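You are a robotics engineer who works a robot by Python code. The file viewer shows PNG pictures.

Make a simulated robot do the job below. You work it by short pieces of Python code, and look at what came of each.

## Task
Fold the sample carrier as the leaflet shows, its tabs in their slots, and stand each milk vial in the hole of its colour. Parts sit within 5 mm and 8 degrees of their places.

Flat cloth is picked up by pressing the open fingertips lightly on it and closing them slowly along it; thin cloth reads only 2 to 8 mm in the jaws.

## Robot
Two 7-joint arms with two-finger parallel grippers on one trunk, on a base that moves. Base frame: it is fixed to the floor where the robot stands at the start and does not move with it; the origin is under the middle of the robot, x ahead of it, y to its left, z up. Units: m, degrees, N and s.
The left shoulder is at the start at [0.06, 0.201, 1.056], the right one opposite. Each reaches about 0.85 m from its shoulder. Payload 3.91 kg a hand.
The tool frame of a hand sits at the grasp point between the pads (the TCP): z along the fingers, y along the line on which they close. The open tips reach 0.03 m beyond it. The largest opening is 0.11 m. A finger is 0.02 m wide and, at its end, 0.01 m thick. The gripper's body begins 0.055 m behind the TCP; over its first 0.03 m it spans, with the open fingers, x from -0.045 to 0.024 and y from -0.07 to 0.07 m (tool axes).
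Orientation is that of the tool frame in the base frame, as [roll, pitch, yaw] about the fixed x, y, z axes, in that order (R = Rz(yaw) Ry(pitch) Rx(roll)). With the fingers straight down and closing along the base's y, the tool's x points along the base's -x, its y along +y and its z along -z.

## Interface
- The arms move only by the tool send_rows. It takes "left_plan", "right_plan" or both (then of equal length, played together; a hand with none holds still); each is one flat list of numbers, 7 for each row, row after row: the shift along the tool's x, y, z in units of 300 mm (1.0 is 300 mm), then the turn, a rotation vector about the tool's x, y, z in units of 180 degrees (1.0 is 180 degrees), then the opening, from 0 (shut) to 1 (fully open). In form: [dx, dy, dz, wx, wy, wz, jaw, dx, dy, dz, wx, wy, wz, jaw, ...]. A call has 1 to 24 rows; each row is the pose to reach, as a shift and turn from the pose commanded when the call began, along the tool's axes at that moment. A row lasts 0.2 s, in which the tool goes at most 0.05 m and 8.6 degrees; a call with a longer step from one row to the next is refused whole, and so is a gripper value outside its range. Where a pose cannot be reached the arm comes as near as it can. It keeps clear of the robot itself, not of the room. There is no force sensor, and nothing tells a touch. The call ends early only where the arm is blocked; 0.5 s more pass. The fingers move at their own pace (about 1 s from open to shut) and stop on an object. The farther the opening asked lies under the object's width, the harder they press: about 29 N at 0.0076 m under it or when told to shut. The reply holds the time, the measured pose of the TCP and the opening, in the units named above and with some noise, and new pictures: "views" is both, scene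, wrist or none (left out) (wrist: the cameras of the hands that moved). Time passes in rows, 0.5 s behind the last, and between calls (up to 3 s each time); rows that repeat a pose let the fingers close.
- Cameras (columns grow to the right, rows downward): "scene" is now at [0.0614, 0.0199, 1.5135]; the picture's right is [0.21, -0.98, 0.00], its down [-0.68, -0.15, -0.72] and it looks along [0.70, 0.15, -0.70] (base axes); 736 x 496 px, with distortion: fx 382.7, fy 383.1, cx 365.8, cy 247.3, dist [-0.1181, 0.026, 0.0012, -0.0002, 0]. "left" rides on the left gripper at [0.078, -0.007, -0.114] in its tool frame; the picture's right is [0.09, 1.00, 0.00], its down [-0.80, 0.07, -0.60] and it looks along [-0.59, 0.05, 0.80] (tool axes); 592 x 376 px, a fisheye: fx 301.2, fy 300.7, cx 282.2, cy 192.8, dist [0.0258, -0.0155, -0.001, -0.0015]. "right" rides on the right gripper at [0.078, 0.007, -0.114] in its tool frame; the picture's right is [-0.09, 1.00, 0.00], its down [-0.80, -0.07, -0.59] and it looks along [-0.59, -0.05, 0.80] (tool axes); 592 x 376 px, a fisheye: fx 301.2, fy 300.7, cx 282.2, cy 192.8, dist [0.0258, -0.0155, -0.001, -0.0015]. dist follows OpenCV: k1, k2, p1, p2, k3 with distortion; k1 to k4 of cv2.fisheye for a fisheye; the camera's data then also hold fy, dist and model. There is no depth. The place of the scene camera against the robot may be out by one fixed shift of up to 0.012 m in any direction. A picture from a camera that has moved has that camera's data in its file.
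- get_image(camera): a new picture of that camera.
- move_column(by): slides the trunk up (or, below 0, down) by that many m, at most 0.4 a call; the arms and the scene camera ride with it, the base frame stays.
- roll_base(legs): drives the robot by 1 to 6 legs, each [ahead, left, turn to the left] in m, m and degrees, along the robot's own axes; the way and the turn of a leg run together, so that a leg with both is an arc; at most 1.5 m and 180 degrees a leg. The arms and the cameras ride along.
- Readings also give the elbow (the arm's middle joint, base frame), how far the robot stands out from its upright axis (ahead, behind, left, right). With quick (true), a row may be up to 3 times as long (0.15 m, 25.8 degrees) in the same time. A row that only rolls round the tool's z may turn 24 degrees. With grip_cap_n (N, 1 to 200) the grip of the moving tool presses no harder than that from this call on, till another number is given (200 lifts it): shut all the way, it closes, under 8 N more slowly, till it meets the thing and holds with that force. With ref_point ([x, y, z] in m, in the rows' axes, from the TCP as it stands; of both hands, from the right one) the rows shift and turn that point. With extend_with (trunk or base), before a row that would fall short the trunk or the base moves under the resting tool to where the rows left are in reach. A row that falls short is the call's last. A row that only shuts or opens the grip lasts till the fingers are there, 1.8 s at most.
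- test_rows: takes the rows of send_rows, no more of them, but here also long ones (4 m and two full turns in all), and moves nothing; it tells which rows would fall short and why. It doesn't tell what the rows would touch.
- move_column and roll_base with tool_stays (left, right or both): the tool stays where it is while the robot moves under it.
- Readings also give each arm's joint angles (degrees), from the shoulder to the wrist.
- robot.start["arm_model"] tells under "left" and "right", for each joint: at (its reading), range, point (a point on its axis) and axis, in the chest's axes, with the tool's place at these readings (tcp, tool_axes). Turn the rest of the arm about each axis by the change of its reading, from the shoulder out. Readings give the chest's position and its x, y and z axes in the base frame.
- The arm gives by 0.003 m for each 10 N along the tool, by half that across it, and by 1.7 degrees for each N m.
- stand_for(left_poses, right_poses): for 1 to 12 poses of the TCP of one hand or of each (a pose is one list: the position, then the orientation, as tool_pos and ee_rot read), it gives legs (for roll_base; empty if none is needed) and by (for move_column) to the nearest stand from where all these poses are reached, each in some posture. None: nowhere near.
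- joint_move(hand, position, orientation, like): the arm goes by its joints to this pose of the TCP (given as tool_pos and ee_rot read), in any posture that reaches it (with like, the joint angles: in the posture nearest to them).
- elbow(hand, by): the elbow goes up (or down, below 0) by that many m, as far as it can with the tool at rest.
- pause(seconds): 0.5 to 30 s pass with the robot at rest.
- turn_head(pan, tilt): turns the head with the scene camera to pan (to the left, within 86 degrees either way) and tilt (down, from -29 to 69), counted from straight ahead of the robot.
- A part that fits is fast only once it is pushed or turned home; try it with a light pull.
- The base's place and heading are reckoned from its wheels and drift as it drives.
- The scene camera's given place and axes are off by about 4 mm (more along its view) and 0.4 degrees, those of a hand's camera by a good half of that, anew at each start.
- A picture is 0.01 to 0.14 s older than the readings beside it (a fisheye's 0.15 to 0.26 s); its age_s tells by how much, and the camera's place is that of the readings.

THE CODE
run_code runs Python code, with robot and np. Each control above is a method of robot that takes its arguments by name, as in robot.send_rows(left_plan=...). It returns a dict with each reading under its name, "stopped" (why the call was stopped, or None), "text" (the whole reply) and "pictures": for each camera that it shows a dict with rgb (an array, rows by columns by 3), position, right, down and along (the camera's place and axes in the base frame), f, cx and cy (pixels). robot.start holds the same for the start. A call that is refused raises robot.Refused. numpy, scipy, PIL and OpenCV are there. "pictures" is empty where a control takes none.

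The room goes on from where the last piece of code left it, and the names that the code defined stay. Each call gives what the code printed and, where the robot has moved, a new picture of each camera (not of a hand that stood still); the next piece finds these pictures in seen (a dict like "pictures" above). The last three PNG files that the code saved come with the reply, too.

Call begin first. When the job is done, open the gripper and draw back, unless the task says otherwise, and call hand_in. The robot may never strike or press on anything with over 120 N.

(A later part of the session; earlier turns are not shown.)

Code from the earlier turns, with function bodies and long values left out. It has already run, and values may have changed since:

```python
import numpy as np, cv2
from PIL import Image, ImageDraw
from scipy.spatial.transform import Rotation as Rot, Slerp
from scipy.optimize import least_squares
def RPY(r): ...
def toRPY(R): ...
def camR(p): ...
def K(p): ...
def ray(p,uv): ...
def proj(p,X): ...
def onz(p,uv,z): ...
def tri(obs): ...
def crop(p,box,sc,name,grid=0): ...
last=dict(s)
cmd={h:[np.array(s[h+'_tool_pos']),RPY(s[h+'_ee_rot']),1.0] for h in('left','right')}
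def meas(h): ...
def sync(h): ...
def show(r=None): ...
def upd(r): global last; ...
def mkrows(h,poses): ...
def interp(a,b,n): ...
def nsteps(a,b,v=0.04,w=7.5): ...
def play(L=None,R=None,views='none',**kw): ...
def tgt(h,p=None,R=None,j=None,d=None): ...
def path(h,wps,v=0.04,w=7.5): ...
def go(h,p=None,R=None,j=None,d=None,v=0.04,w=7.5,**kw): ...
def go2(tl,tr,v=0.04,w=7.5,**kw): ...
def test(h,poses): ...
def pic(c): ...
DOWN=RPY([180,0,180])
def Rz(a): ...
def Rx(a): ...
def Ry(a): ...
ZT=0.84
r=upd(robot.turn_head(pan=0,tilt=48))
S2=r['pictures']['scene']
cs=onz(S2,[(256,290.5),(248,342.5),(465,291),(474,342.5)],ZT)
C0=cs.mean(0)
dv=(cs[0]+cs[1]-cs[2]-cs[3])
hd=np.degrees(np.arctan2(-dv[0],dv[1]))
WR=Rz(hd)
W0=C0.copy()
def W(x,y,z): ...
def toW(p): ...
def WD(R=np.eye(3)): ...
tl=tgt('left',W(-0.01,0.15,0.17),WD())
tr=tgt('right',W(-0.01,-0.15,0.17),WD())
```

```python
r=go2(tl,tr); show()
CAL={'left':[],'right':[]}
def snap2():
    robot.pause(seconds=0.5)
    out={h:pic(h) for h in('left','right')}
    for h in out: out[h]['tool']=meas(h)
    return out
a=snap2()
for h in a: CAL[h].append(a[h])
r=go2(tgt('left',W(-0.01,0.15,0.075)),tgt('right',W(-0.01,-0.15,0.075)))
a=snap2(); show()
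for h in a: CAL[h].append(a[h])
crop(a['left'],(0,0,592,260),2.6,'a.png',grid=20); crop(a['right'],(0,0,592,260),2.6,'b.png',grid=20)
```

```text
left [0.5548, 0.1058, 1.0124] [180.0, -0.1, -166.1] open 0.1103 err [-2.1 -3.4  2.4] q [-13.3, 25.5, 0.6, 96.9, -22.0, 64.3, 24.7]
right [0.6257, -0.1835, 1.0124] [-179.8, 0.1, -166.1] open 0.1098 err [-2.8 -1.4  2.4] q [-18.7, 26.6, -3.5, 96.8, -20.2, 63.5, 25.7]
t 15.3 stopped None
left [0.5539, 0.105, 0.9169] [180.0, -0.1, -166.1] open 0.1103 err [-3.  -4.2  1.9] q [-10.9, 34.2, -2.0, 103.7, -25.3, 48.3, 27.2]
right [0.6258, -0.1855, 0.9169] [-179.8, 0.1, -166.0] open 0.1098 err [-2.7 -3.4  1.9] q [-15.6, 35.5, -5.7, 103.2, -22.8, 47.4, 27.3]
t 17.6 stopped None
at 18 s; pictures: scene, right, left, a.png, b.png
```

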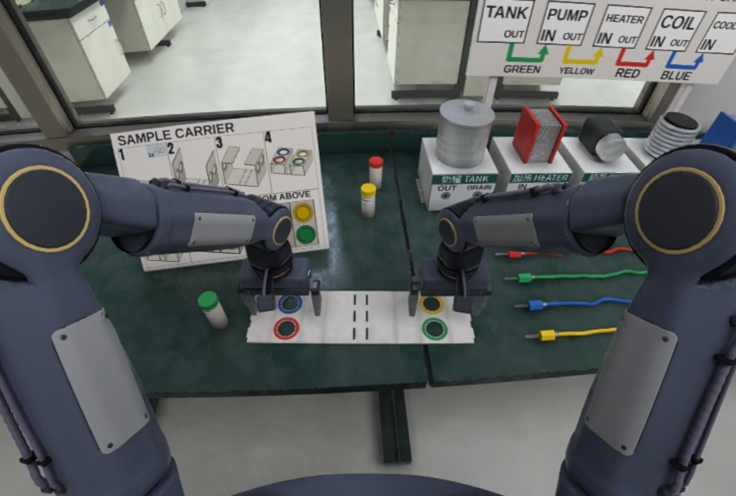

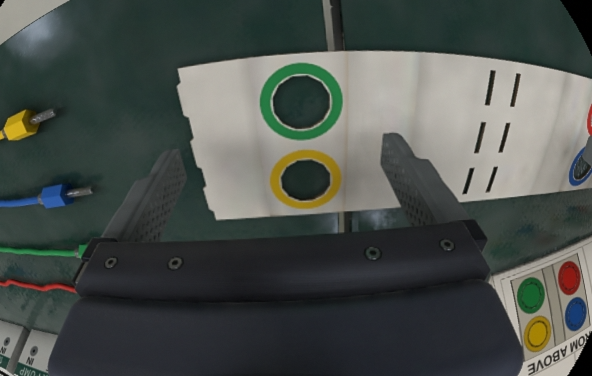

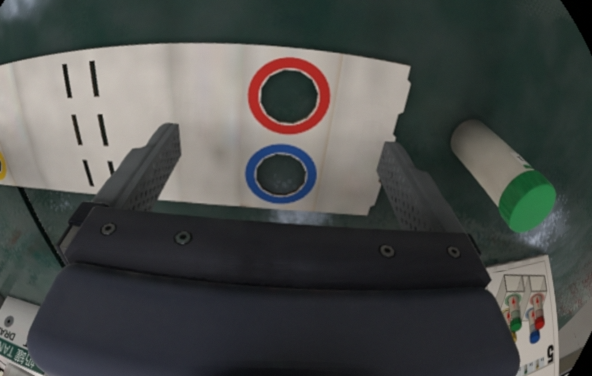

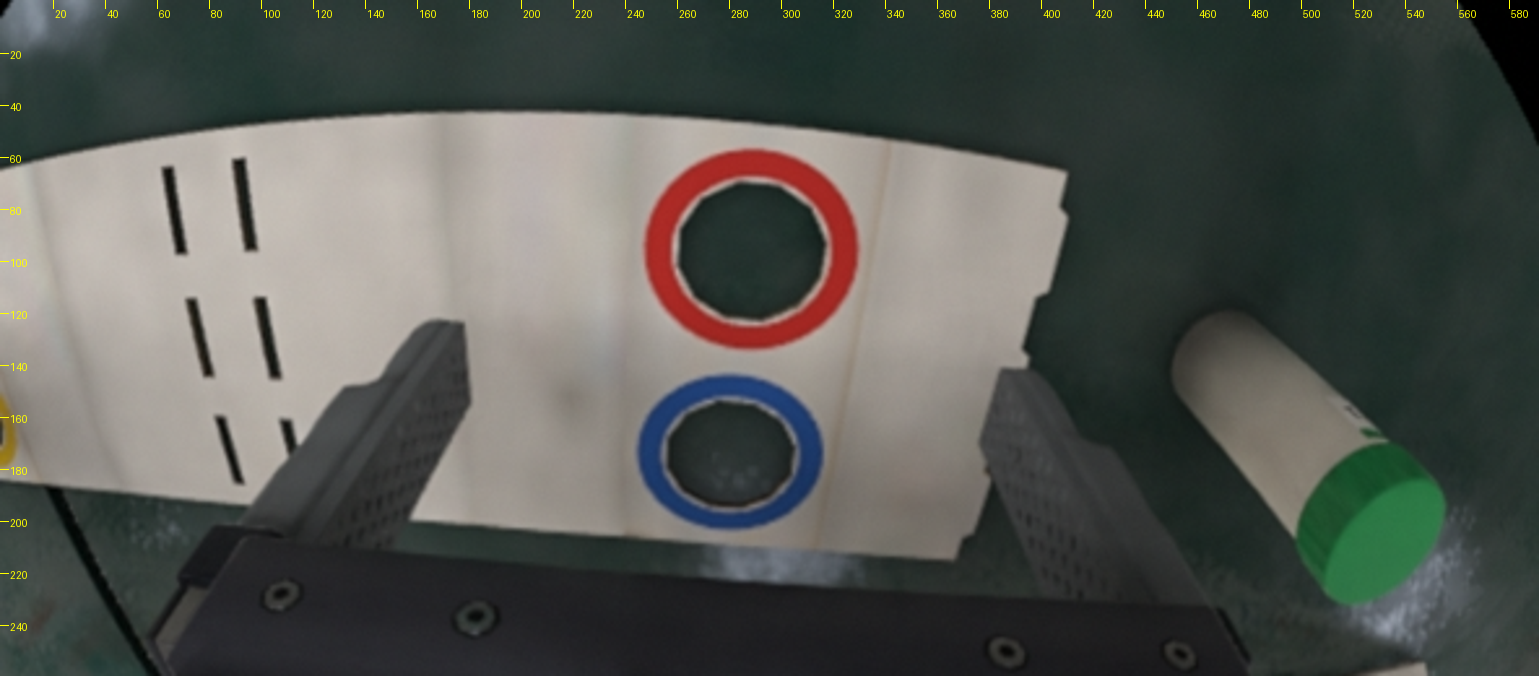

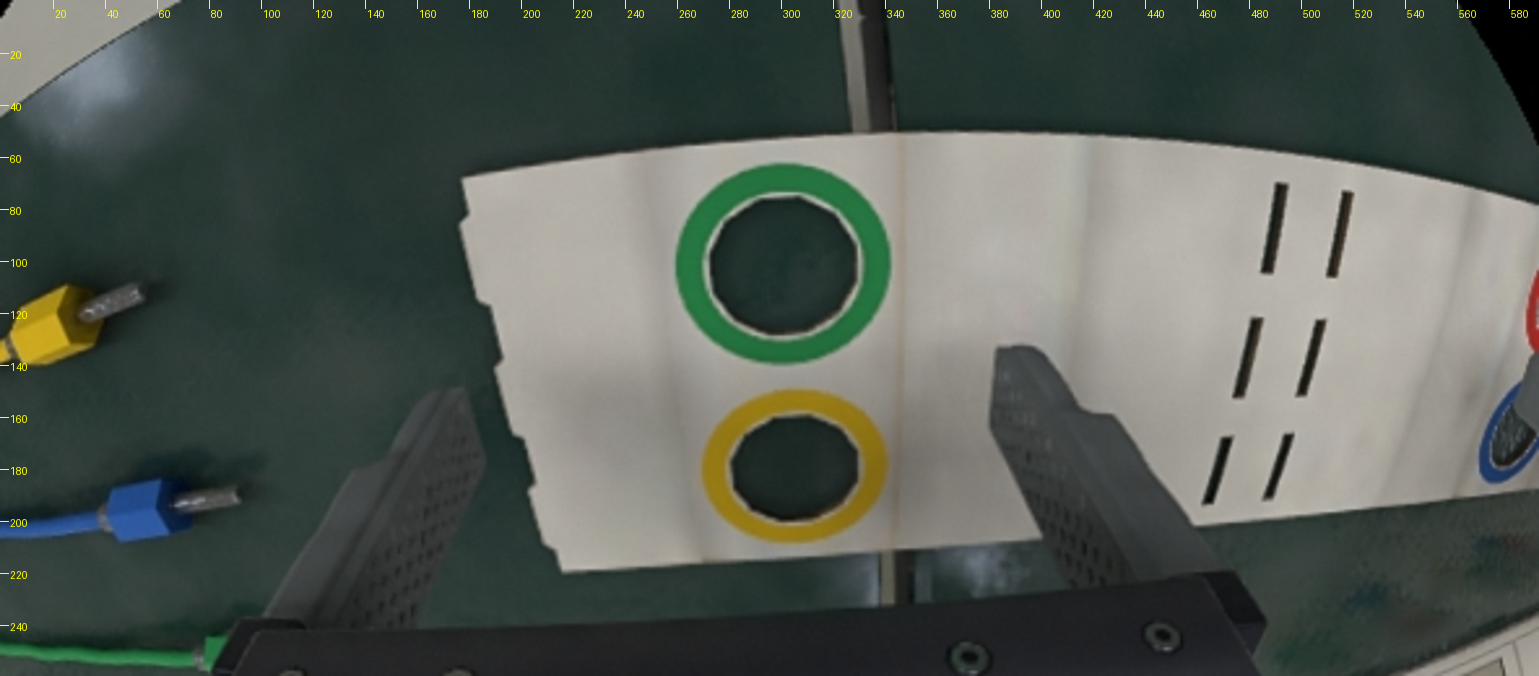

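```python
sync('left');sync('right')
def TR(pitch=0,roll=0,yaw=0):
    # pitch>0: fingers lean forward; roll>0: fingers point toward +y ; yaw about z
    return WR@Rz(yaw)@Rx(roll)@Ry(-pitch)@DOWN
views=[((0.02,0.13,0.11),(0,0,0)),((-0.04,0.12,0.09),(25,0,0)),((-0.02,0.14,0.11),(20,0,-35)),((0.0,0.14,0.11),(0,-25,-35)),((0.0,0.15,0.12),(0,0,-75)),((0.0,0.15,0.13),(0,0,30)),((0.0,0.13,0.13),(-12,-20,0))]
for p,(pi,ro,ya) in views:
    tl=tgt('left',W(*p),TR(pi,ro,ya)); tr=tgt('right',W(p[0],-p[1],p[2]),TR(pi,-ro,-ya))
    t1,t2=test('left',[tl]),test('right',[tr])
    if 'every row' not in t1 or 'every row' not in t2: print(p,t1,t2); continue
    r=go2(tl,tr)
    if r['stopped']: break
    a=snap2(); show()
    for h in a: CAL[h].append(a[h])
def sheet(ims,name,cols=3,sc=1):
    h,w=ims[0].shape[:2]; n=len(ims); rows=(n+cols-1)//cols
    M=np.zeros((rows*h,cols*w,3),np.uint8)
    for i,im in enumerate(ims): M[(i//cols)*h:(i//cols+1)*h,(i%cols)*w:(i%cols+1)*w]=im
    I=Image.fromarray(M)
    if sc!=1: I=I.resize((int(I.width*sc),int(I.height*sc)),Image.BICUBIC)
    I.save(name)
sheet([p['rgb'] for p in CAL['left']],'a.png'); sheet([p['rgb'] for p in CAL['right']],'b.png')
```

```text
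left [0.5913, 0.0964, 0.9504] [-180.0, 0.3, -166.4] open 0.1103 err [ 0.5 -0.6  0.4] q [-12.5, 35.8, -0.6, 94.2, -23.4, 56.3, 25.7]
right [0.6525, -0.1549, 0.9534] [179.8, -0.1, -166.5] open 0.1098 err [-0.3  0.6  3.4] q [-17.5, 37.1, -4.0, 93.3, -20.4, 56.4, 26.9]
t 19.0 stopped None
left [0.5337, 0.0746, 0.9288] [-179.8, 25.4, -166.2] open 0.1103 err [-1.2  1.7 -1.2] q [-38.3, 27.4, -25.2, 126.1, -58.0, 16.3, 67.4]
right [0.5933, -0.1588, 0.9319] [179.8, 25.0, -166.4] open 0.1098 err [1.1 1.3 1.9] q [-43.7, 29.8, -27.3, 124.1, -50.3, 17.2, 64.4]
t 20.8 stopped None
left [0.5488, 0.1002, 0.9486] [-179.8, 20.3, 158.7] open 0.1103 err [-0.7  3.1 -1.4] q [4.3, 22.7, 12.6, 116.6, -30.5, 28.9, -6.1]
right [0.616, -0.174, 0.9504] [179.8, 20.6, -131.3] open 0.1098 err [-0.4  0.8  0.4] q [-3.1, 23.5, 8.4, 116.5, -30.3, 28.1, -2.0]
t 22.8 stopped None
left [0.5676, 0.1033, 0.9495] [-155.1, 0.3, 158.6] open 0.1103 err [-1.4  1.4 -0.5] q [12.9, 39.0, 20.3, 88.9, -11.5, 68.2, -22.6]
right [0.6354, -0.1698, 0.9512] [154.8, 0.3, -131.5] open 0.1098 err [-0.4  0.2  1.2] q [8.8, 39.3, 18.1, 89.2, -9.3, 66.7, -20.9]
t 24.9 stopped None
left [0.5659, 0.1156, 0.9601] [179.8, 0.3, 118.5] open 0.1103 err [-0.7  4.   0.1] q [5.5, 32.3, 21.2, 98.9, -35.8, 60.4, -41.6]
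right [0.638, -0.1782, 0.9607] [-179.8, 0.4, -91.2] open 0.1098 err [-0.2  1.5  0.7] q [0.2, 33.6, 18.4, 98.1, -34.3, 60.1, -39.0]
t 27.4 stopped None
left [0.5654, 0.1166, 0.9703] [180.0, 0.2, -136.1] open 0.1103 err [-1.2  5.   0.3] q [-10.5, 30.1, 0.2, 98.1, -23.8, 57.7, 54.5]
right [0.6392, -0.1787, 0.9715] [179.8, 0.0, 163.4] open 0.1098 err [1.  1.  1.5] q [-16.1, 31.6, -3.1, 97.3, -21.2, 57.5, 56.3]
t 31.1 stopped None
left [0.5691, 0.0953, 0.9695] [-159.4, -11.1, -170.6] open 0.1103 err [-2.2  3.1 -0.5] q [7.1, 35.7, 15.0, 89.5, -8.0, 67.8, 9.4]
right [0.6325, -0.1583, 0.9713] [159.1, -11.1, -162.4] open 0.1098 err [-0.9  2.   1.3] q [2.4, 36.4, 12.5, 89.5, -5.8, 66.5, 11.6]
t 33.3 stopped None
at 34 s; pictures: scene, right, left, a.png, b.png
```

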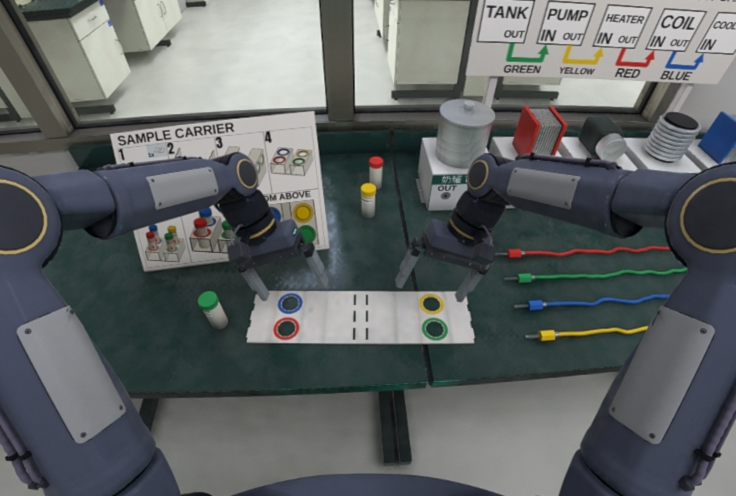

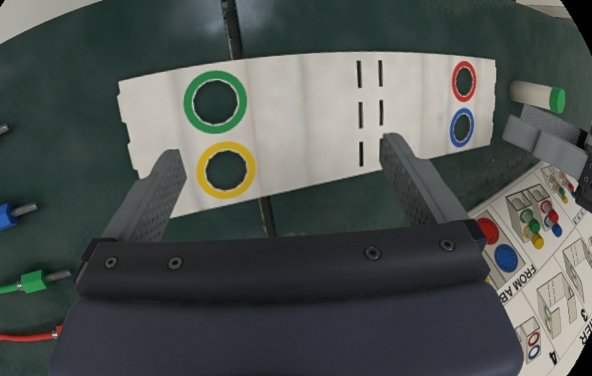

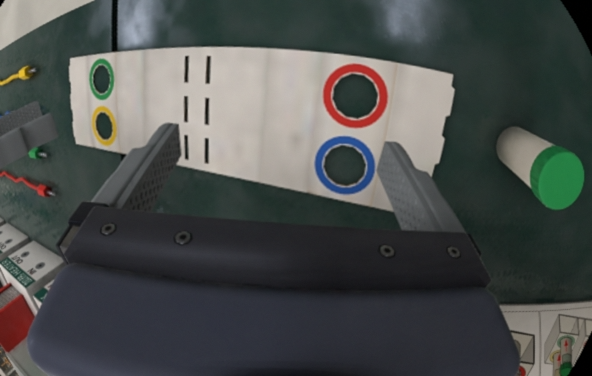

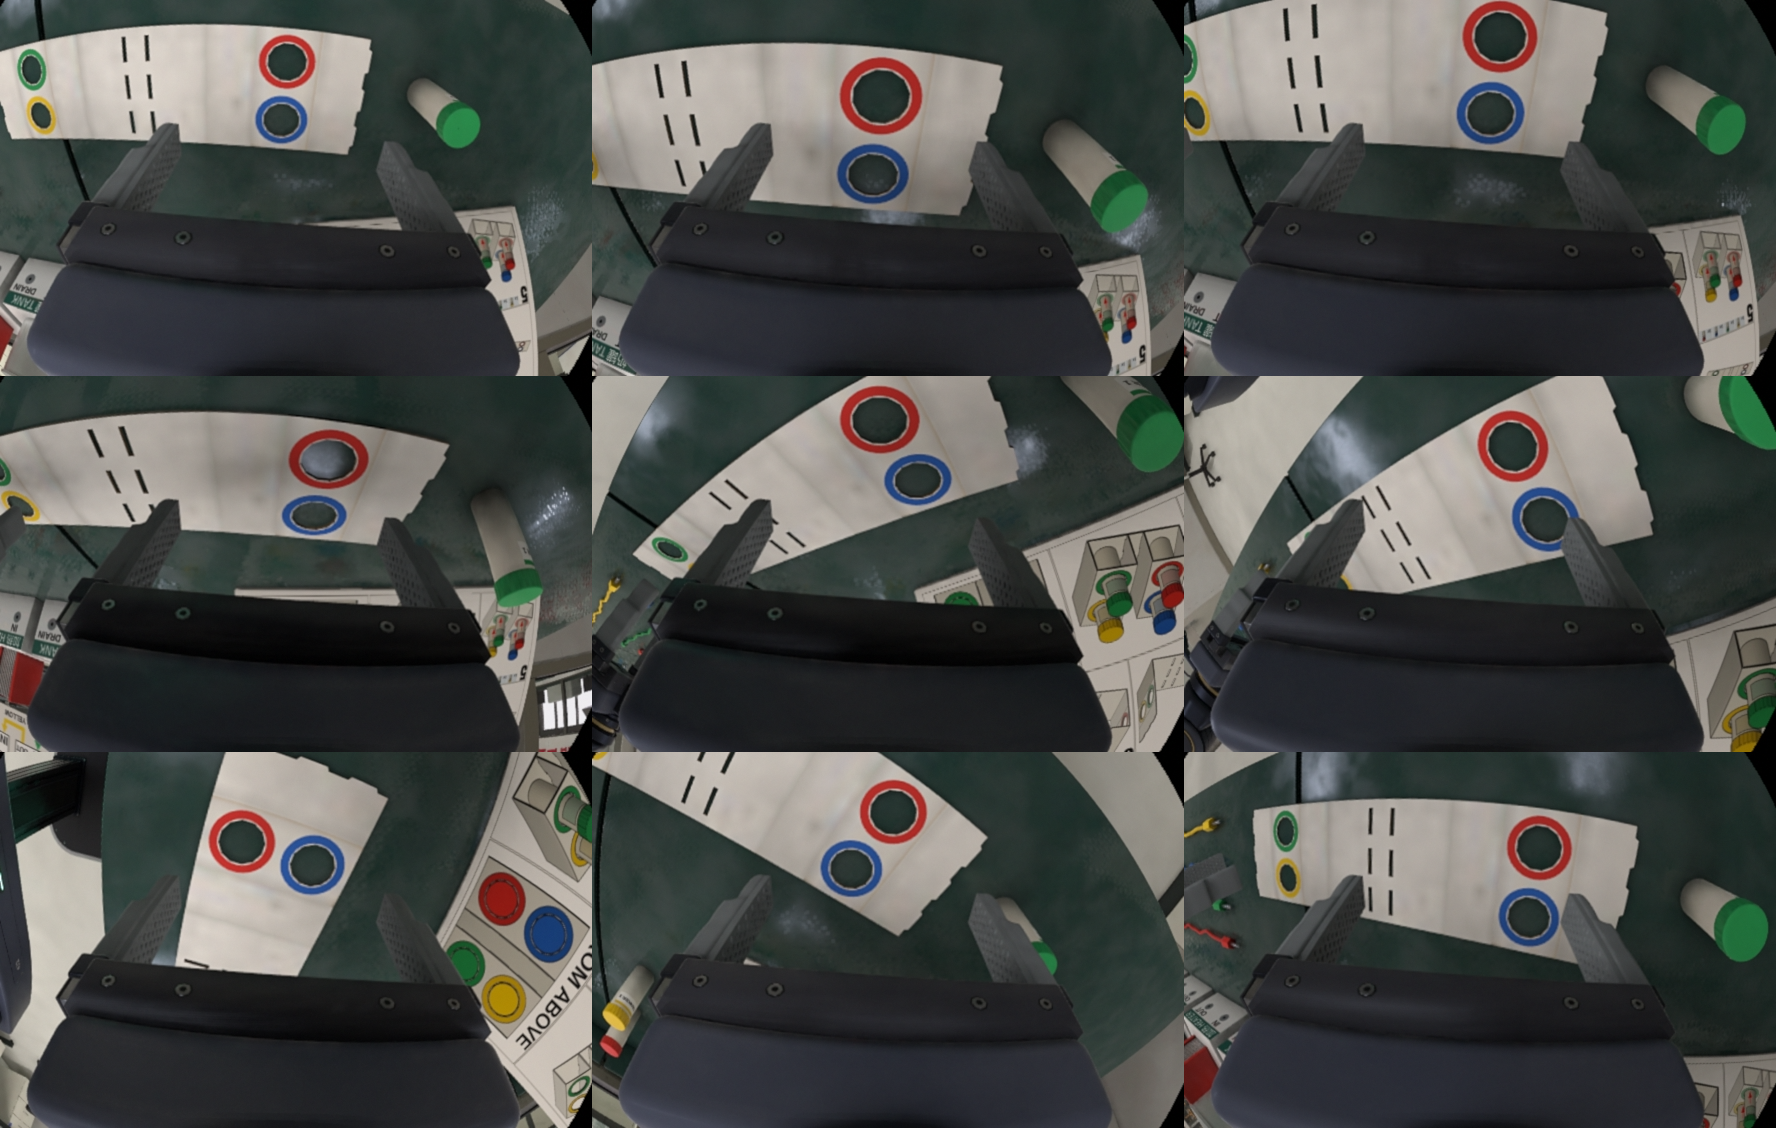

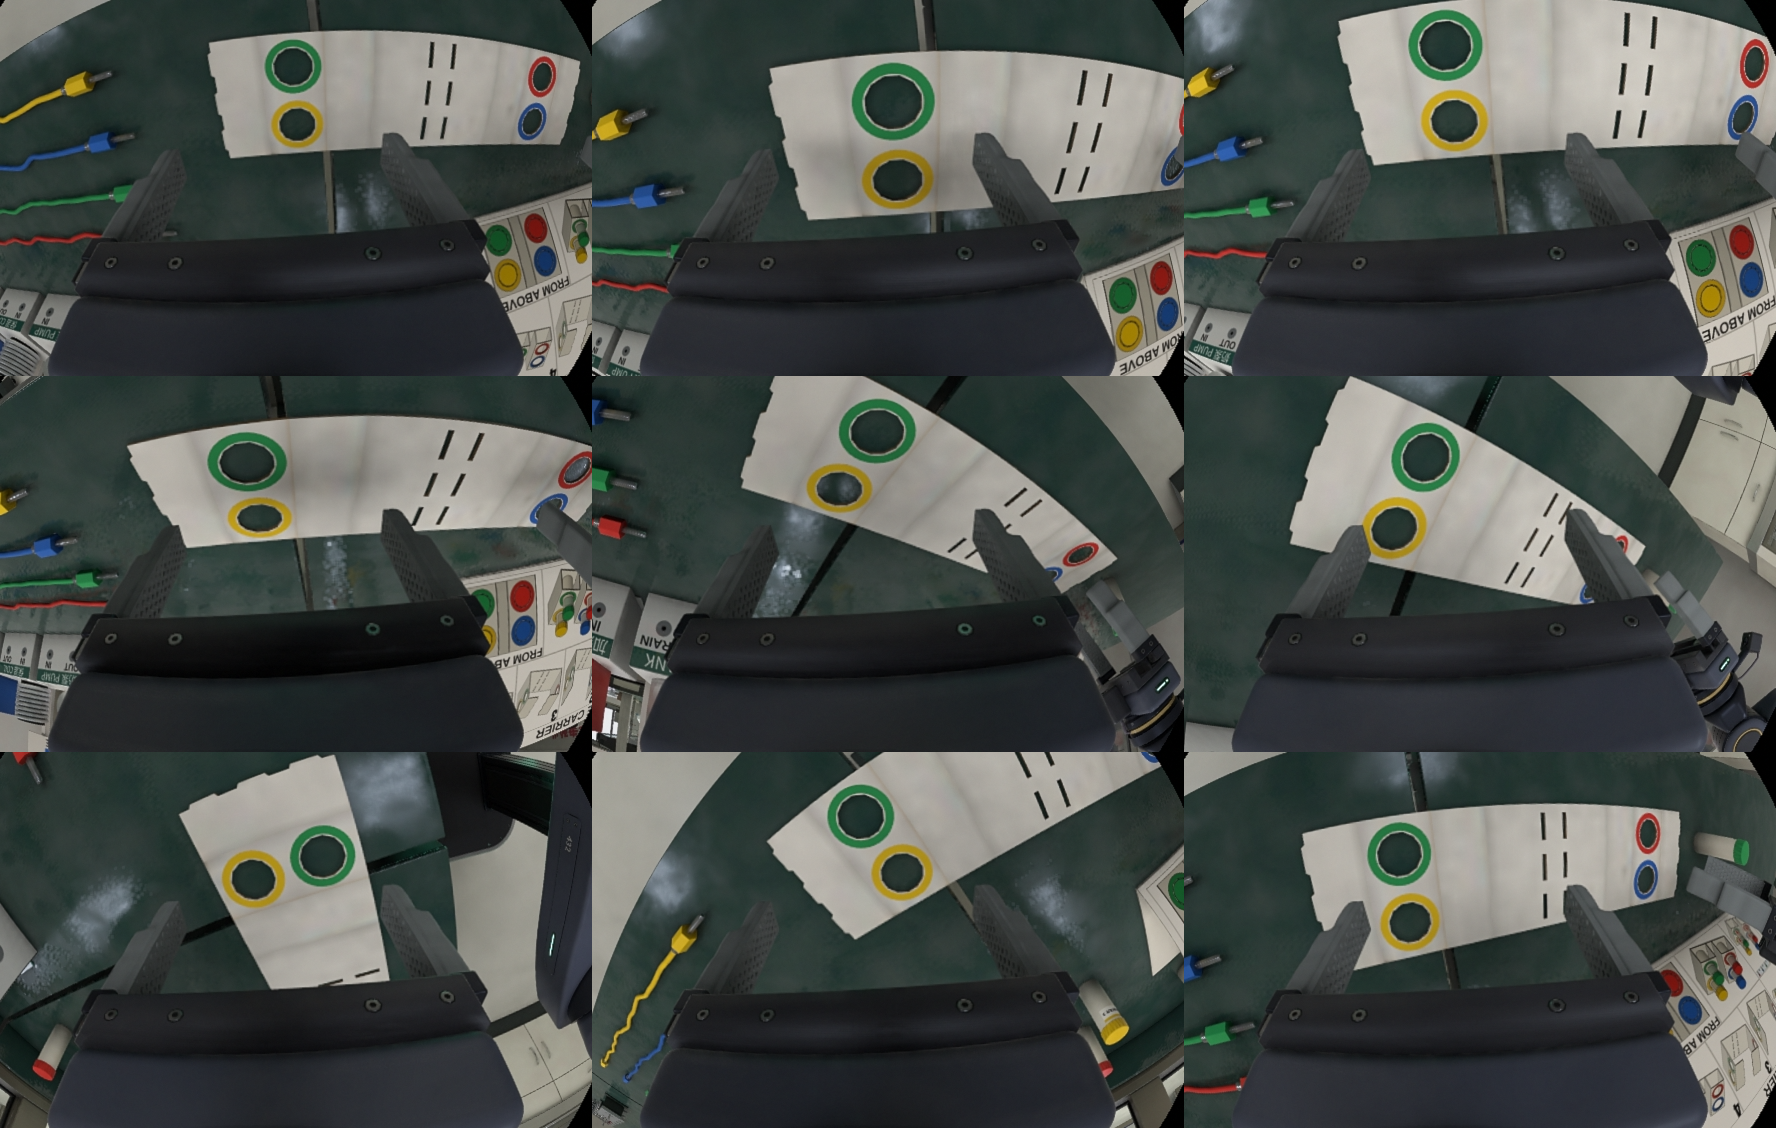

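```python
def rectify(p,O,U,V,ur,vr,res=0.0005):
    us=np.arange(ur[0],ur[1],res); vs=np.arange(vr[0],vr[1],res)
    uu,vv=np.meshgrid(us,vs)
    X=np.array(O)+uu.reshape(-1,1)*np.array(U)+vv.reshape(-1,1)*np.array(V)
    q=proj(p,X).astype(np.float32).reshape(len(vs),len(us),2)
    return cv2.remap(p['rgb'],q[...,0],q[...,1],cv2.INTER_CUBIC),us,vs
def topview(p,z=0.0,yr=(-0.26,0.26),xr=(-0.09,0.09),res=0.0005):
    # columns: -y ; rows: -x
    return rectify(p,W(0,0,z),-WR[:,1],-WR[:,0],(-yr[1],-yr[0]),(-xr[1],-xr[0]),res)
def cmask(im,c):
    hsv=cv2.cvtColor(im,cv2.COLOR_RGB2HSV).astype(int);H,S_,V=hsv[...,0],hsv[...,1],hsv[...,2]
    if c=='red': return ((H<8)|(H>170))&(S_>110)&(V>70)
    if c=='blue': return (H>100)&(H<125)&(S_>100)&(V>70)
    if c=='green': return (H>58)&(H<82)&(S_>110)&(V>85)
    if c=='yellow': return (H>18)&(H<32)&(S_>120)&(V>90)
def detect(p,z=0.0):
    im,us,vs=topview(p,z); out={}
    g=cv2.cvtColor(im,cv2.COLOR_RGB2GRAY).astype(float)
    for c,(x,y) in {'blue':(0.03,0.143),'red':(-0.03,0.143),'yellow':(0.03,-0.143),'green':(-0.03,-0.143)}.items():
        m=cmask(im,c)&(np.hypot(us[None]+y,vs[:,None]+x)<0.04)
        n,lab,st,ce=cv2.connectedComponentsWithStats(m.astype(np.uint8))
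        if n<2: continue
        k=1+np.argmax(st[1:,4]); 
        cs,_=cv2.findContours((lab==k).astype(np.uint8),cv2.RETR_EXTERNAL,cv2.CHAIN_APPROX_NONE)
        cc=cs[0][:,0].astype(float); A=cv2.contourArea(cs[0])*0.25
        if len(cc)<20: continue
        (ex,ey),(a,b),_=cv2.fitEllipse(cs[0])
        if A<1800 or abs(A/(np.pi*a*b/16)-1)>0.01 or abs(a/b-1)>0.08: continue
        X=W(-(vs[0]+ey*0.0005),-(us[0]+ex*0.0005),z); out[c]=(proj(p,X)[0],toW(X),(a+b)/4)
    m=(g<95)&(np.abs(us[None])<0.03)&(np.abs(vs[:,None])<0.07)
    n,lab,st,ce=cv2.connectedComponentsWithStats(m.astype(np.uint8))
    for k in range(1,n):
        if 44<st[k,3]<60 and st[k,2]<13 and st[k,4]>100:
            X=W(-(vs[0]+ce[k,1]*0.0005),-(us[0]+ce[k,0]*0.0005),z); w=toW(X)
            out['s%d%s'%(round(w[0]/0.039),'L' if w[1]>0 else 'R')]=(proj(p,X)[0],w,st[k,2:4]*0.5)
    return out
OBS=[]
for h in CAL:
    for i,p in enumerate(CAL[h]):
        d=detect(p)
        print(h,i,{k:np.round(v[1][:2]*1000,1).tolist() for k,v in d.items()})
        for k,v in d.items(): OBS.append((h,i,k,v[0]))
names=sorted({o[2] for o in OBS}); print(names)
def corr(p,c):
    q=dict(p); Rc=camR(p); q['position']=p['position']+Rc.T@c[:3]
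    R2=Rot.from_rotvec(c[3:6]).as_matrix()@Rc; q['right'],q['down'],q['along']=R2
    return q
def resid(x):
    cc={'left':x[:6],'right':x[6:12]}; z=x[12]; F=x[13:].reshape(-1,2); r=[]
    for h,i,k,uv in OBS:
        f=F[names.index(k)]; r+=list(proj(corr(CAL[h][i],cc[h]),W(f[0],f[1],z))[0]-uv)
    pr=np.r_[x[:3]/0.003,x[3:6]/0.005,x[6:9]/0.003,x[9:12]/0.005]*0.5
    return np.r_[r,pr]
x0=np.r_[np.zeros(13),np.zeros(2*len(names))]
sol=least_squares(resid,x0,loss='soft_l1'); x=sol.x
print('rms',np.sqrt(np.mean(sol.fun[:-12]**2)),'rms0')
print(x[:6],x[6:12],x[12]); print({n:np.round(f*1000,1).tolist() for n,f in zip(names,x[13:].reshape(-1,2))})
rr=sol.fun[:-12].reshape(-1,2)
for h in CAL:
    print(h,[np.round(np.mean([r for r,o in zip(rr,OBS) if o[0]==h and o[1]==i],0),1).tolist() for i in range(len(CAL[h]))])
```

```text
left 0 {'blue': [26.9, 148.7], 'red': [-33.6, 148.7], 'yellow': [26.9, -150.8], 'green': [-33.3, -150.9], 's1R': [37.3, -14.1], 's0L': [-3.5, 11.5], 's0R': [-3.4, -14.1], 's-1L': [-44.0, 11.5], 's-1R': [-43.7, -14.2]}
left 1 {'blue': [30.6, 148.5], 'red': [-31.5, 148.7], 's1R': [40.4, -18.4], 's0L': [-1.0, 7.7], 's0R': [-1.2, -18.4], 's-1L': [-42.7, 7.7], 's-1R': [-42.7, -18.5]}
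left 2 {'blue': [28.5, 150.8], 'red': [-32.9, 150.9], 's1L': [38.9, 11.5], 's1R': [39.1, -14.4], 's0L': [-2.1, 11.5], 's0R': [-2.5, -14.4], 's-1L': [-43.5, 11.4], 's-1R': [-43.5, -14.5]}
left 3 {'blue': [37.4, 151.9], 'red': [-24.7, 151.9], 's1R': [46.7, -15.2], 's0L': [5.6, 10.8], 's0R': [5.1, -15.4], 's-1L': [-35.8, 10.5], 's-1R': [-35.6, -15.6]}
left 4 {'blue': [32.1, 147.5], 'red': [-29.5, 147.3], 's1L': [42.3, 8.1], 's1R': [42.2, -17.8], 's-1L': [-40.1, 7.8], 's-1R': [-40.2, -18.1]}
left 5 {'red': [-33.4, 147.1], 's1L': [38.1, 8.0], 's1R': [38.0, -17.9], 's0L': [-3.1, 8.1], 's0R': [-3.3, -17.7], 's-1L': [-44.4, 8.3]}
left 6 {'blue': [28.2, 149.5], 'red': [-32.9, 149.4]}
left 7 {'blue': [27.7, 149.3], 'red': [-33.4, 149.6], 's1L': [37.7, 10.8], 's1R': [37.8, -15.0]}
left 8 {'blue': [26.8, 147.7], 'red': [-34.3, 147.8], 'yellow': [26.2, -154.8], 's1L': [37.3, 9.1], 's1R': [37.1, -16.7], 's0L': [-3.7, 9.1], 's0R': [-4.1, -16.8], 's-1L': [-44.8, 9.2], 's-1R': [-45.0, -16.8]}
right 0 {'yellow': [36.5, -139.7], 'green': [-24.4, -139.6], 's1L': [47.2, 24.3], 's1R': [46.8, -1.5], 's0L': [6.0, 24.3], 's0R': [5.9, -1.6], 's-1L': [-34.8, 24.2], 's-1R': [-34.8, -1.6]}
right 1 {'yellow': [37.9, -139.3], 'green': [-24.1, -139.2], 's1L': [48.8, 1.4], 's0L': [7.1, 1.4], 's-1L': [-34.6, 1.5]}
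right 2 {'yellow': [37.0, -139.8], 'green': [-25.0, -139.9], 's1L': [47.6, 0.9], 's0L': [5.6, 0.7], 's-1L': [-35.9, 0.6]}
right 3 {'s1L': [58.1, 2.5], 's0L': [16.9, 2.5], 's-1L': [-25.8, 2.5]}
right 4 {'yellow': [42.0, -134.4], 'green': [-20.2, -133.8], 's1L': [53.8, 8.8], 's-1L': [-30.7, 8.9]}
right 5 {'yellow': [34.4, -132.5], 'green': [-26.9, -132.8], 's1L': [45.3, 6.5], 's0L': [4.1, 6.5], 's-1L': [-37.5, 6.6]}
right 6 {'yellow': [33.3, -130.0], 'green': [-28.4, -130.0], 's-1L': [-38.7, 10.0]}
right 7 {'yellow': [34.5, -142.6], 'green': [-26.7, -142.6], 's1L': [44.9, 22.0], 's1R': [44.8, -4.0]}
right 8 {'yellow': [34.7, -138.7], 'green': [-26.2, -138.6], 's1R': [45.4, -0.6], 's0L': [3.7, 25.1], 's0R': [4.0, -0.8], 's-1L': [-36.9, 25.1], 's-1R': [-36.8, -0.7]}
['blue', 'green', 'red', 's-1L', 's-1R', 's0L', 's0R', 's1L', 's1R', 'yellow']
rms 3.6824125816558295 rms0
[-0.0027  0.0004 -0.0007  0.0134 -0.0124  0.011 ] [ 0.0064 -0.0007 -0.0147  0.0117  0.0157  0.0079] 0.011070825526758704
{'blue': [27.0, 149.2], 'green': [-30.7, -137.4], 'red': [-32.1, 148.4], 's-1L': [-40.3, 13.8], 's-1R': [-39.8, -9.2], 's0L': [-0.2, 15.0], 's0R': [-0.2, -8.6], 's1L': [40.2, 14.7], 's1R': [39.3, -7.9], 'yellow': [31.2, -137.8]}
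left [[0.2, -0.4], [1.7, 0.6], [-0.4, -0.4], [-0.4, -1.2], [0.9, -0.3], [-0.8, 0.3], [0.1, 1.0], [-0.7, 0.1], [-0.6, 0.6]]
right [[-5.8, -0.5], [5.1, -0.1], [6.9, 0.9], [13.7, -1.4], [4.3, 2.3], [5.5, 1.4], [-2.3, 0.4], [-4.5, 2.2], [-3.2, -0.9]]
at 34 s; pictures: none, as the robot has not moved
```

```python
def detect(p,z=0.0,y0=0.0):
    im,us,vs=topview(p,z); out={}
    g=cv2.cvtColor(im,cv2.COLOR_RGB2GRAY).astype(float)
    for c,(x,y) in {'blue':(0.03,0.143),'red':(-0.03,0.143),'yellow':(0.03,-0.143),'green':(-0.03,-0.143)}.items():
        m=cmask(im,c)&(np.hypot(us[None]+y+y0,vs[:,None]+x)<0.042)
        n,lab,st,ce=cv2.connectedComponentsWithStats(m.astype(np.uint8))
        if n<2: continue
        k=1+np.argmax(st[1:,4]); 
        cs,_=cv2.findContours((lab==k).astype(np.uint8),cv2.RETR_EXTERNAL,cv2.CHAIN_APPROX_NONE)
        cc=cs[0][:,0].astype(float); A=cv2.contourArea(cs[0])*0.25
        if len(cc)<20: continue
        (ex,ey),(a,b),_=cv2.fitEllipse(cs[0])
        if A<1600 or abs(A/(np.pi*a*b/16)-1)>0.01 or abs(a/b-1)>0.08: continue
        X=W(-(vs[0]+ey*0.0005),-(us[0]+ex*0.0005),z); out[c]=(proj(p,X)[0],toW(X),(a+b)/4)
    m=(g<95)&(np.abs(us[None]+y0)<0.03)&(np.abs(vs[:,None])<0.07)
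    n,lab,st,ce=cv2.connectedComponentsWithStats(m.astype(np.uint8))
    for k in range(1,n):
        if 44<st[k,3]<60 and st[k,2]<13 and st[k,4]>100:
            X=W(-(vs[0]+ce[k,1]*0.0005),-(us[0]+ce[k,0]*0.0005),z); w=toW(X)
            out['s%d%s'%(round(w[0]/0.039),'L' if w[1]>y0 else 'R')]=(proj(p,X)[0],w,st[k,2:4]*0.5)
    return out
FIT={}
for h,y0 in(('left',0.0),('right',0.008)):
    OBS=[]
    for i,p in enumerate(CAL[h]):
        for k,v in detect(p,0.007,y0).items(): OBS.append((i,k,v[0]))
    names=sorted({o[1] for o in OBS})
    def resid(x):
        F=x[7:].reshape(-1,2); r=[]
        for i,k,uv in OBS:
            f=F[names.index(k)]; r+=list(proj(corr(CAL[h][i],x[:6]),W(f[0],f[1],x[6]))[0]-uv)
        return np.r_[r,x[:3]/0.003*0.5,x[3:6]/0.005*0.5]
    sol=least_squares(resid,np.zeros(7+2*len(names)),loss='soft_l1'); x=sol.x; FIT[h]=x
    print(h,len(OBS),'rms',np.sqrt(np.mean(sol.fun[:-6]**2)),x[:6],'z',x[6]); print({n:np.round(f*1000,1).tolist() for n,f in zip(names,x[7:].reshape(-1,2))})
    rr=sol.fun[:-6].reshape(-1,2)
    print([np.round(np.mean([r for r,o in zip(rr,OBS) if o[0]==i],0),1).tolist() for i in range(len(CAL[h]))])
```

```text
left 58 rms 0.6358374234391472 [-0.0003  0.002   0.0013  0.0059 -0.002   0.0079] z 0.012543489116289514
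{'blue': [26.4, 149.1], 'green': [-29.5, -139.7], 'red': [-31.6, 148.8], 's-1L': [-40.7, 16.7], 's-1R': [-40.5, -8.1], 's0L': [-1.5, 17.0], 's0R': [-1.4, -7.6], 's1L': [37.5, 17.6], 's1R': [37.6, -7.4], 'yellow': [28.4, -139.1]}
[[0.4, 0.2], [1.4, 0.7], [-0.3, -1.1], [-0.5, -0.4], [0.7, -0.0], [-0.9, -0.1], [-0.2, 1.0], [-0.4, 0.1], [-0.2, 0.3]]
right 62 rms 0.6402633054559691 [-0.0005 -0.0019 -0.0032 -0.0021 -0.0091  0.0009] z 0.012279079347568103
{'blue': [27.2, 155.1], 'green': [-30.8, -138.0], 'red': [-31.7, 155.8], 's-1L': [-41.4, 20.3], 's-1R': [-41.4, -4.7], 's0L': [-2.0, 20.6], 's0R': [-2.0, -4.5], 's1L': [37.5, 20.9], 's1R': [37.5, -4.2], 'yellow': [27.8, -137.6]}
[[-0.2, 0.1], [0.1, 1.1], [-1.3, -0.5], [0.3, -0.9], [0.8, 0.1], [-0.0, 0.4], [-0.5, -0.4], [-0.2, 0.2], [0.6, -0.3]]
at 34 s; pictures: none, as the robot has not moved
```

```python
W0[2]=0.8505
def arm(h): return 'L' if h=='left' else 'R'
def fine(tl=None,tr=None,n=1):
    for _ in range(n):
        a={}
        for h,t in(('left',tl),('right',tr)):
            if t is not None:
                sync(h); a[arm(h)]=interp(cmd[h],t,nsteps(cmd[h],t))
        r=play(**a)
    return r
def mv(tl=None,tr=None,v=0.04,w=7.5,n=1):
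    ts={h:t for h,t in(('left',tl),('right',tr)) if t is not None}
    for h in ts: sync(h)
    N=max(nsteps(cmd[h],t,v,w) for h,t in ts.items())
    r=play(**{arm(h):interp(cmd[h],t,N) for h,t in ts.items()})
    if r['stopped'] or n==0: return r
    return fine(tl,tr,n)
def wp(h): return toW(meas(h)[0])
def st():
    for h in('left','right'):
        p,R=meas(h); print(h,'W',np.round(toW(p)*1000,1),'err',np.round((p-cmd[h][0])@WR*1000,1),'rot err',np.round(np.degrees(Rot.from_matrix(WR.T@R@cmd[h][1].T@WR).as_rotvec()),1),'open',last[h+'_opening'],'q',last[h+'_joint angles'])
    print('t',last['clock'],last['stopped'])
mv(tgt('left',W(0,0.115,0.10),TR(),0),tgt('right',W(0,-0.105,0.10),TR(),0)); st()
mv(tgt('left',W(0,0.105,0.042),TR(),0),tgt('right',W(0,-0.095,0.042),TR(),0),v=0.02); st()
def probe(hs,step=0.001,maxn=16,thr=0.0012):
    log={h:[] for h in hs}; act=list(hs); e0={h:meas(h)[0][2]-cmd[h][0][2] for h in hs}
    for i in range(maxn):
        play(**{arm(h):[tgt(h,d=[0,0,-step])] for h in act})
        for h in list(act):
            z=meas(h)[0][2]; c=cmd[h][0][2]; log[h].append((round((c-W0[2])*1000,1),round((z-W0[2])*1000,1)))
            if z-c-e0[h]>thr: act.remove(h)
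        if not act: break
    for h in hs: print(h,[(float(a),float(b)) for a,b in log[h]])
    return log
lg=probe(['left','right'])
a=snap2()
crop(a['left'],(150,60,420,260),4,'a.png',grid=20); crop(a['right'],(150,60,420,260),4,'b.png',grid=20)
TOUCH=a
play(L=[tgt('left',d=[0,0,0.015])],R=[tgt('right',d=[0,0,0.015])]); st()
```

```text
left W [  0.  114.8  98.9] err [ 0.  -0.2 -1.1] rot err [-0.3 -0.1  0.5] open 0.0 q [-10.5, 34.6, 5.4, 98.0, -27.1, 56.0, 32.4]
right W [   0.4 -104.4  100.9] err [0.4 0.6 0.9] rot err [-0.2 -0.3 -0.1] open 0.0001 q [-16.8, 36.7, 2.4, 96.5, -25.3, 55.9, 34.9]
t 36.4 None
left W [  1.2 105.4  41.6] err [ 1.2  0.4 -0.4] rot err [ 0.2 -0.  -0.1] open 0.0 q [-9.9, 41.6, 4.4, 99.5, -31.1, 48.3, 35.9]
right W [  0.7 -95.9  42.3] err [ 0.7 -0.9  0.3] rot err [-0.2  0.1 -0.1] open 0.0001 q [-16.6, 43.7, 0.6, 98.0, -27.2, 47.9, 37.3]
t 38.8 None
left [(41.0, 40.8), (40.0, 38.6), (39.0, 38.6), (38.0, 37.5), (37.0, 36.6), (36.0, 35.5), (35.0, 34.8), (34.0, 33.6), (33.0, 33.8), (32.0, 32.8), (31.0, 32.8)]
right [(41.0, 39.9), (40.0, 39.8), (39.0, 39.2), (38.0, 38.3), (37.0, 36.8), (36.0, 36.5), (35.0, 34.7), (34.0, 34.6), (33.0, 31.1), (32.0, 31.1), (31.0, 31.1), (30.0, 31.0), (29.0, 31.0)]
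left W [ -0.8 105.7  46.1] err [-0.8  0.7  0.1] rot err [ 0.2 -0.  -0.1] open 0.0 q [-10.2, 41.0, 4.4, 99.7, -30.8, 48.7, 35.9]
right W [ -0.2 -94.6  42.6] err [-0.2  0.4 -1.4] rot err [-0.3  0.1 -0.1] open 0.0001 q [-16.8, 43.6, 0.5, 97.9, -27.0, 48.1, 37.3]
t 46.8 None
at 47 s; pictures: scene, right, left, a.png, b.png
```

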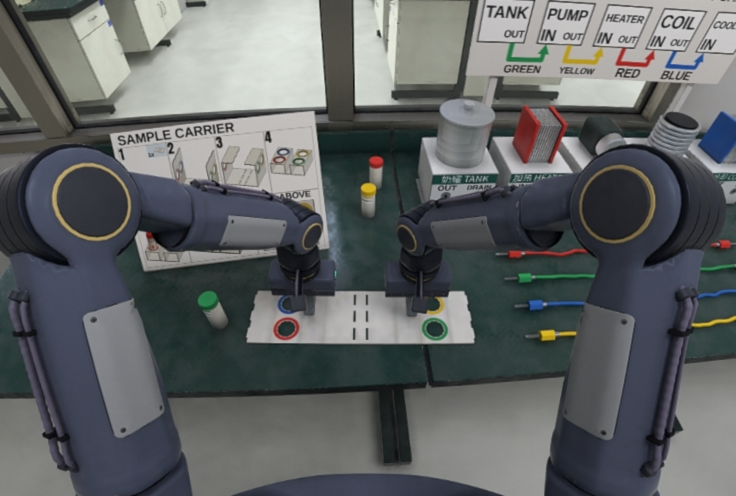

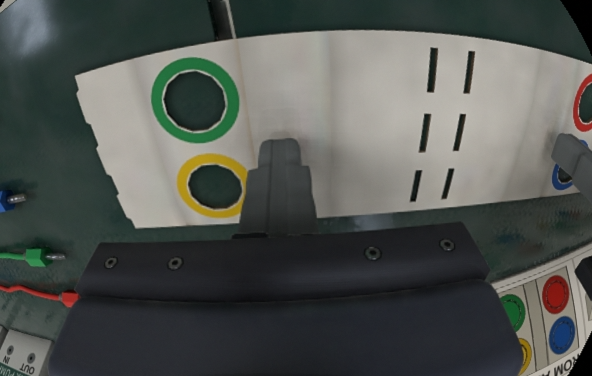

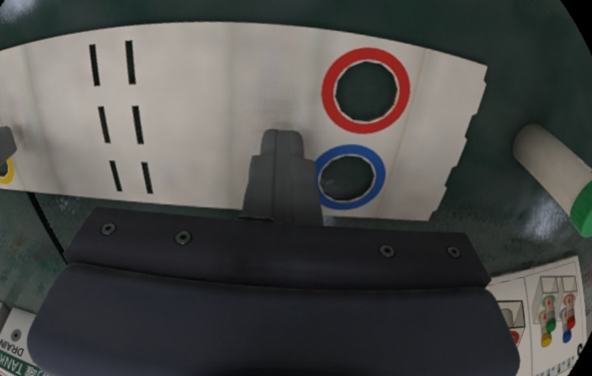

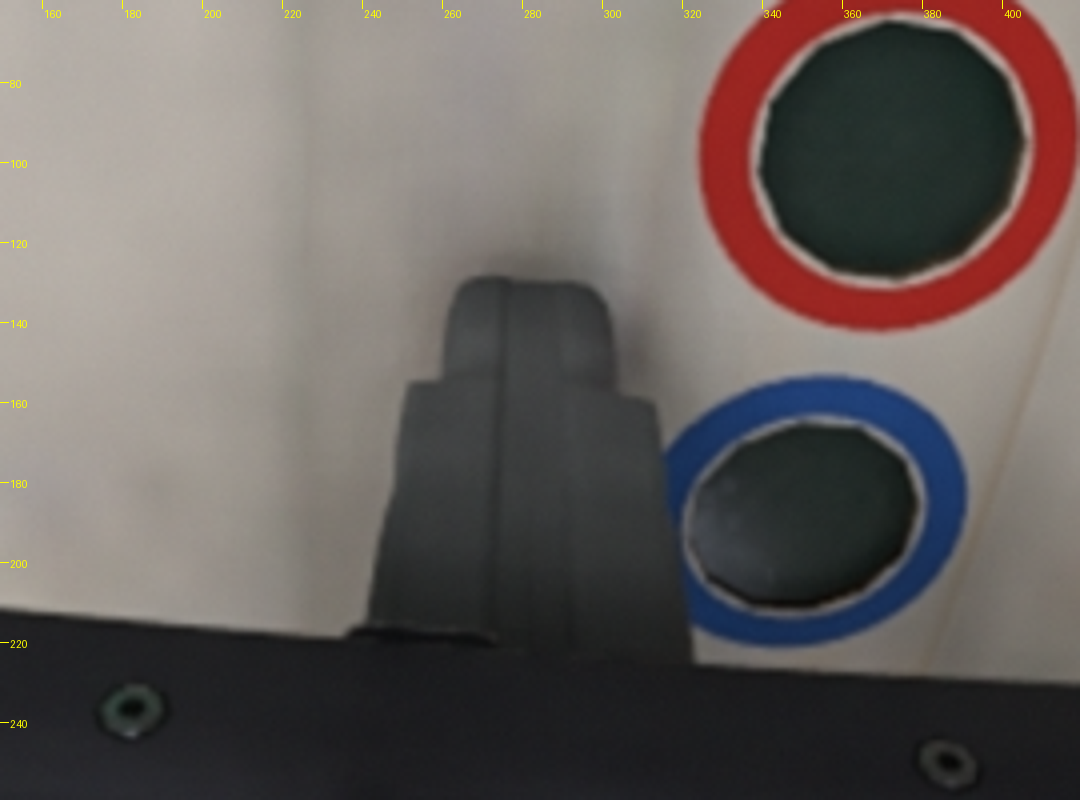

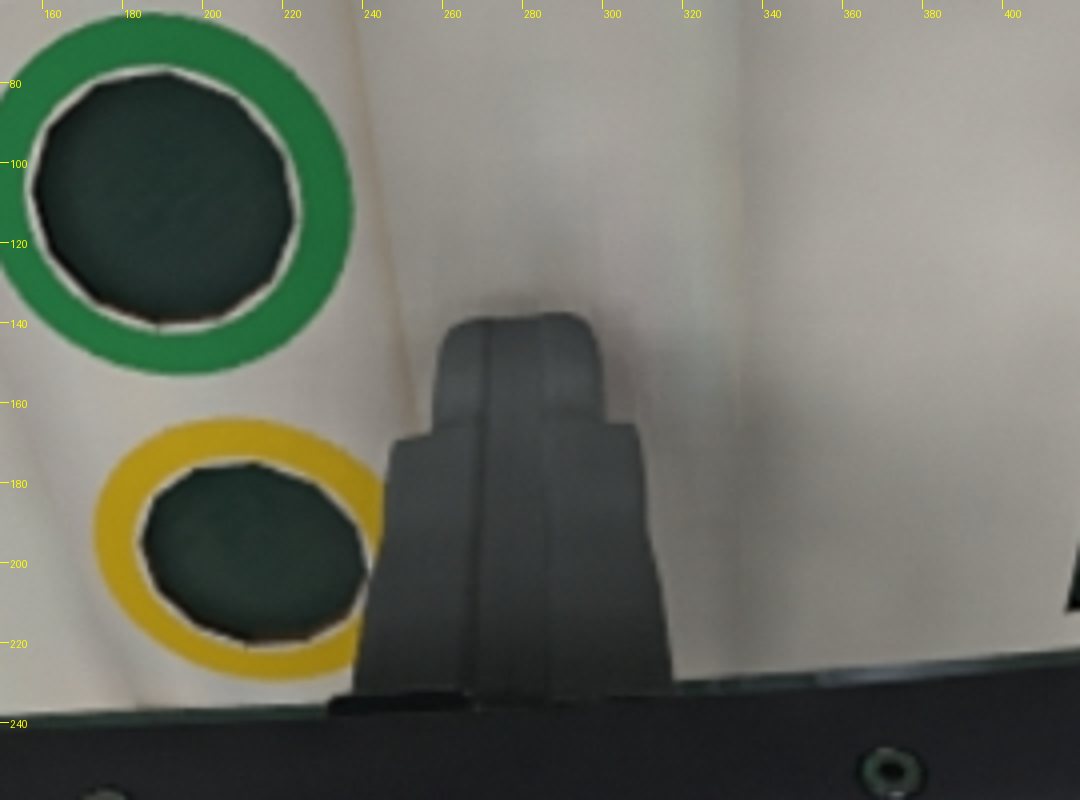

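```python
ZC={'left':0.0028,'right':0.0010}
for h in CAL: CAL[h].append(TOUCH[h])
CC={}
for h,y0 in(('left',0.004),('right',0.008)):
    OBS=[]
    for i,p in enumerate(CAL[h]):
        for k,v in detect(corr(p,FIT[h][:6]),ZC[h],y0).items(): OBS.append((i,k,v[0]))
    names=sorted({o[1] for o in OBS})
    def resid(x):
        F=x[7:].reshape(-1,2); r=[]
        for i,k,uv in OBS:
            f=F[names.index(k)]; r+=list(proj(corr(CAL[h][i],x[:6]),W(f[0],f[1],x[6]))[0]-uv)
        return np.r_[r,x[:3]/0.003*0.5,x[3:6]/0.005*0.5,(x[6]-ZC[h])/0.0002]
    sol=least_squares(resid,np.zeros(7+2*len(names)),loss='soft_l1'); x=sol.x; CC[h]=x[:6]
    print(h,len(OBS),'rms',np.sqrt(np.mean(sol.fun[:-7]**2)),x[:6],'z',x[6]); print({n:np.round(f*1000,1).tolist() for n,f in zip(names,x[7:].reshape(-1,2))})
def gridimg(im,us,vs,name,su=-1,sv=-1,step=0.01,sc=1):
    I=Image.fromarray(im); I=I.resize((int(I.width*sc),int(I.height*sc)),Image.BICUBIC); d=ImageDraw.Draw(I); res=(us[1]-us[0])/sc
    for k in range(int(np.ceil(us[0]/step)),int(us[-1]/step)+1):
        X=(k*step-us[0])/res+0.5*sc; d.line([(X,0),(X,10)],fill=(255,255,0)); d.text((X+2,10),'%d'%round(su*k*step*1000),fill=(255,255,0))
        for m in range(int(np.ceil(vs[0]/step)),int(vs[-1]/step)+1):
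            Y=(m*step-vs[0])/res+0.5*sc; d.point([(X,Y),(X+1,Y),(X-1,Y),(X,Y+1),(X,Y-1)],fill=(255,0,255))
    for k in range(int(np.ceil(vs[0]/step)),int(vs[-1]/step)+1):
        Y=(k*step-vs[0])/res+0.5*sc; d.line([(0,Y),(10,Y)],fill=(255,255,0)); d.text((12,Y-5),'%d'%round(sv*k*step*1000),fill=(255,255,0))
    if name: I.save(name)
    return I
gridimg(*topview(corr(TOUCH['left'],CC['left']),ZC['left'],(-0.03,0.25),(-0.08,0.08),0.0002),'a.png')
gridimg(*topview(corr(TOUCH['right'],CC['right']),ZC['right'],(-0.24,0.04),(-0.08,0.08),0.0002),'b.png')
# fingertip overlay
for h in CAL:
    p=corr(TOUCH[h],CC[h]); P,R=TOUCH[h]['tool']
    print(h,proj(p,[P+R@np.array(v) for v in[(0.01,-0.01,0.03),(0.01,0,0.03),(0.01,0.01,0.03)]]))
    p=corr(CAL[h][1],CC[h]); P,R=CAL[h][1]['tool']
    print(h,proj(p,[P+R@np.array(v) for v in[(0.01,-0.055,0.03),(-0.01,-0.055,0.03),(0.01,0.055,0.03),(-0.01,0.055,0.03)]]))
```

```text
left 65 rms 0.7977031590156531 [-0.002   0.0052  0.0016 -0.0052 -0.0067 -0.0017] z 0.002771811857472062
{'blue': [26.7, 149.0], 'green': [-31.7, -137.0], 'red': [-31.3, 149.1], 's-1L': [-41.4, 17.4], 's-1R': [-41.4, -7.1], 's0L': [-2.4, 17.7], 's0R': [-2.5, -6.7], 's1L': [36.3, 18.1], 's1R': [36.0, -6.4], 'yellow': [25.5, -136.2]}
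right 69 rms 0.6521546673643779 [-0.0007 -0.0026 -0.0028 -0.0014 -0.0103  0.0002] z 0.0010888612185818304
{'blue': [27.2, 155.9], 'green': [-31.0, -138.0], 'red': [-31.9, 156.4], 's-1L': [-41.7, 20.6], 's-1R': [-41.7, -4.5], 's0L': [-2.1, 21.0], 's0R': [-2.0, -4.2], 's1L': [37.5, 21.3], 's1R': [37.5, -3.9], 'yellow': [27.6, -137.5]}
left [[263.4395 127.2005]
 [282.5575 128.649 ]
 [301.5548 130.2463]]
left [[184.9436 123.3653]
 [187.4269 155.4973]
 [384.7884 139.3058]
 [376.1678 169.4346]]
right [[257.7663 139.9052]
 [276.2668 138.4166]
 [294.8857 137.0473]]
right [[178.7162 152.2732]
 [187.624  181.9563]
 [380.1539 136.1038]
 [377.2004 167.5983]]
at 47 s; pictures: a.png, b.png
```

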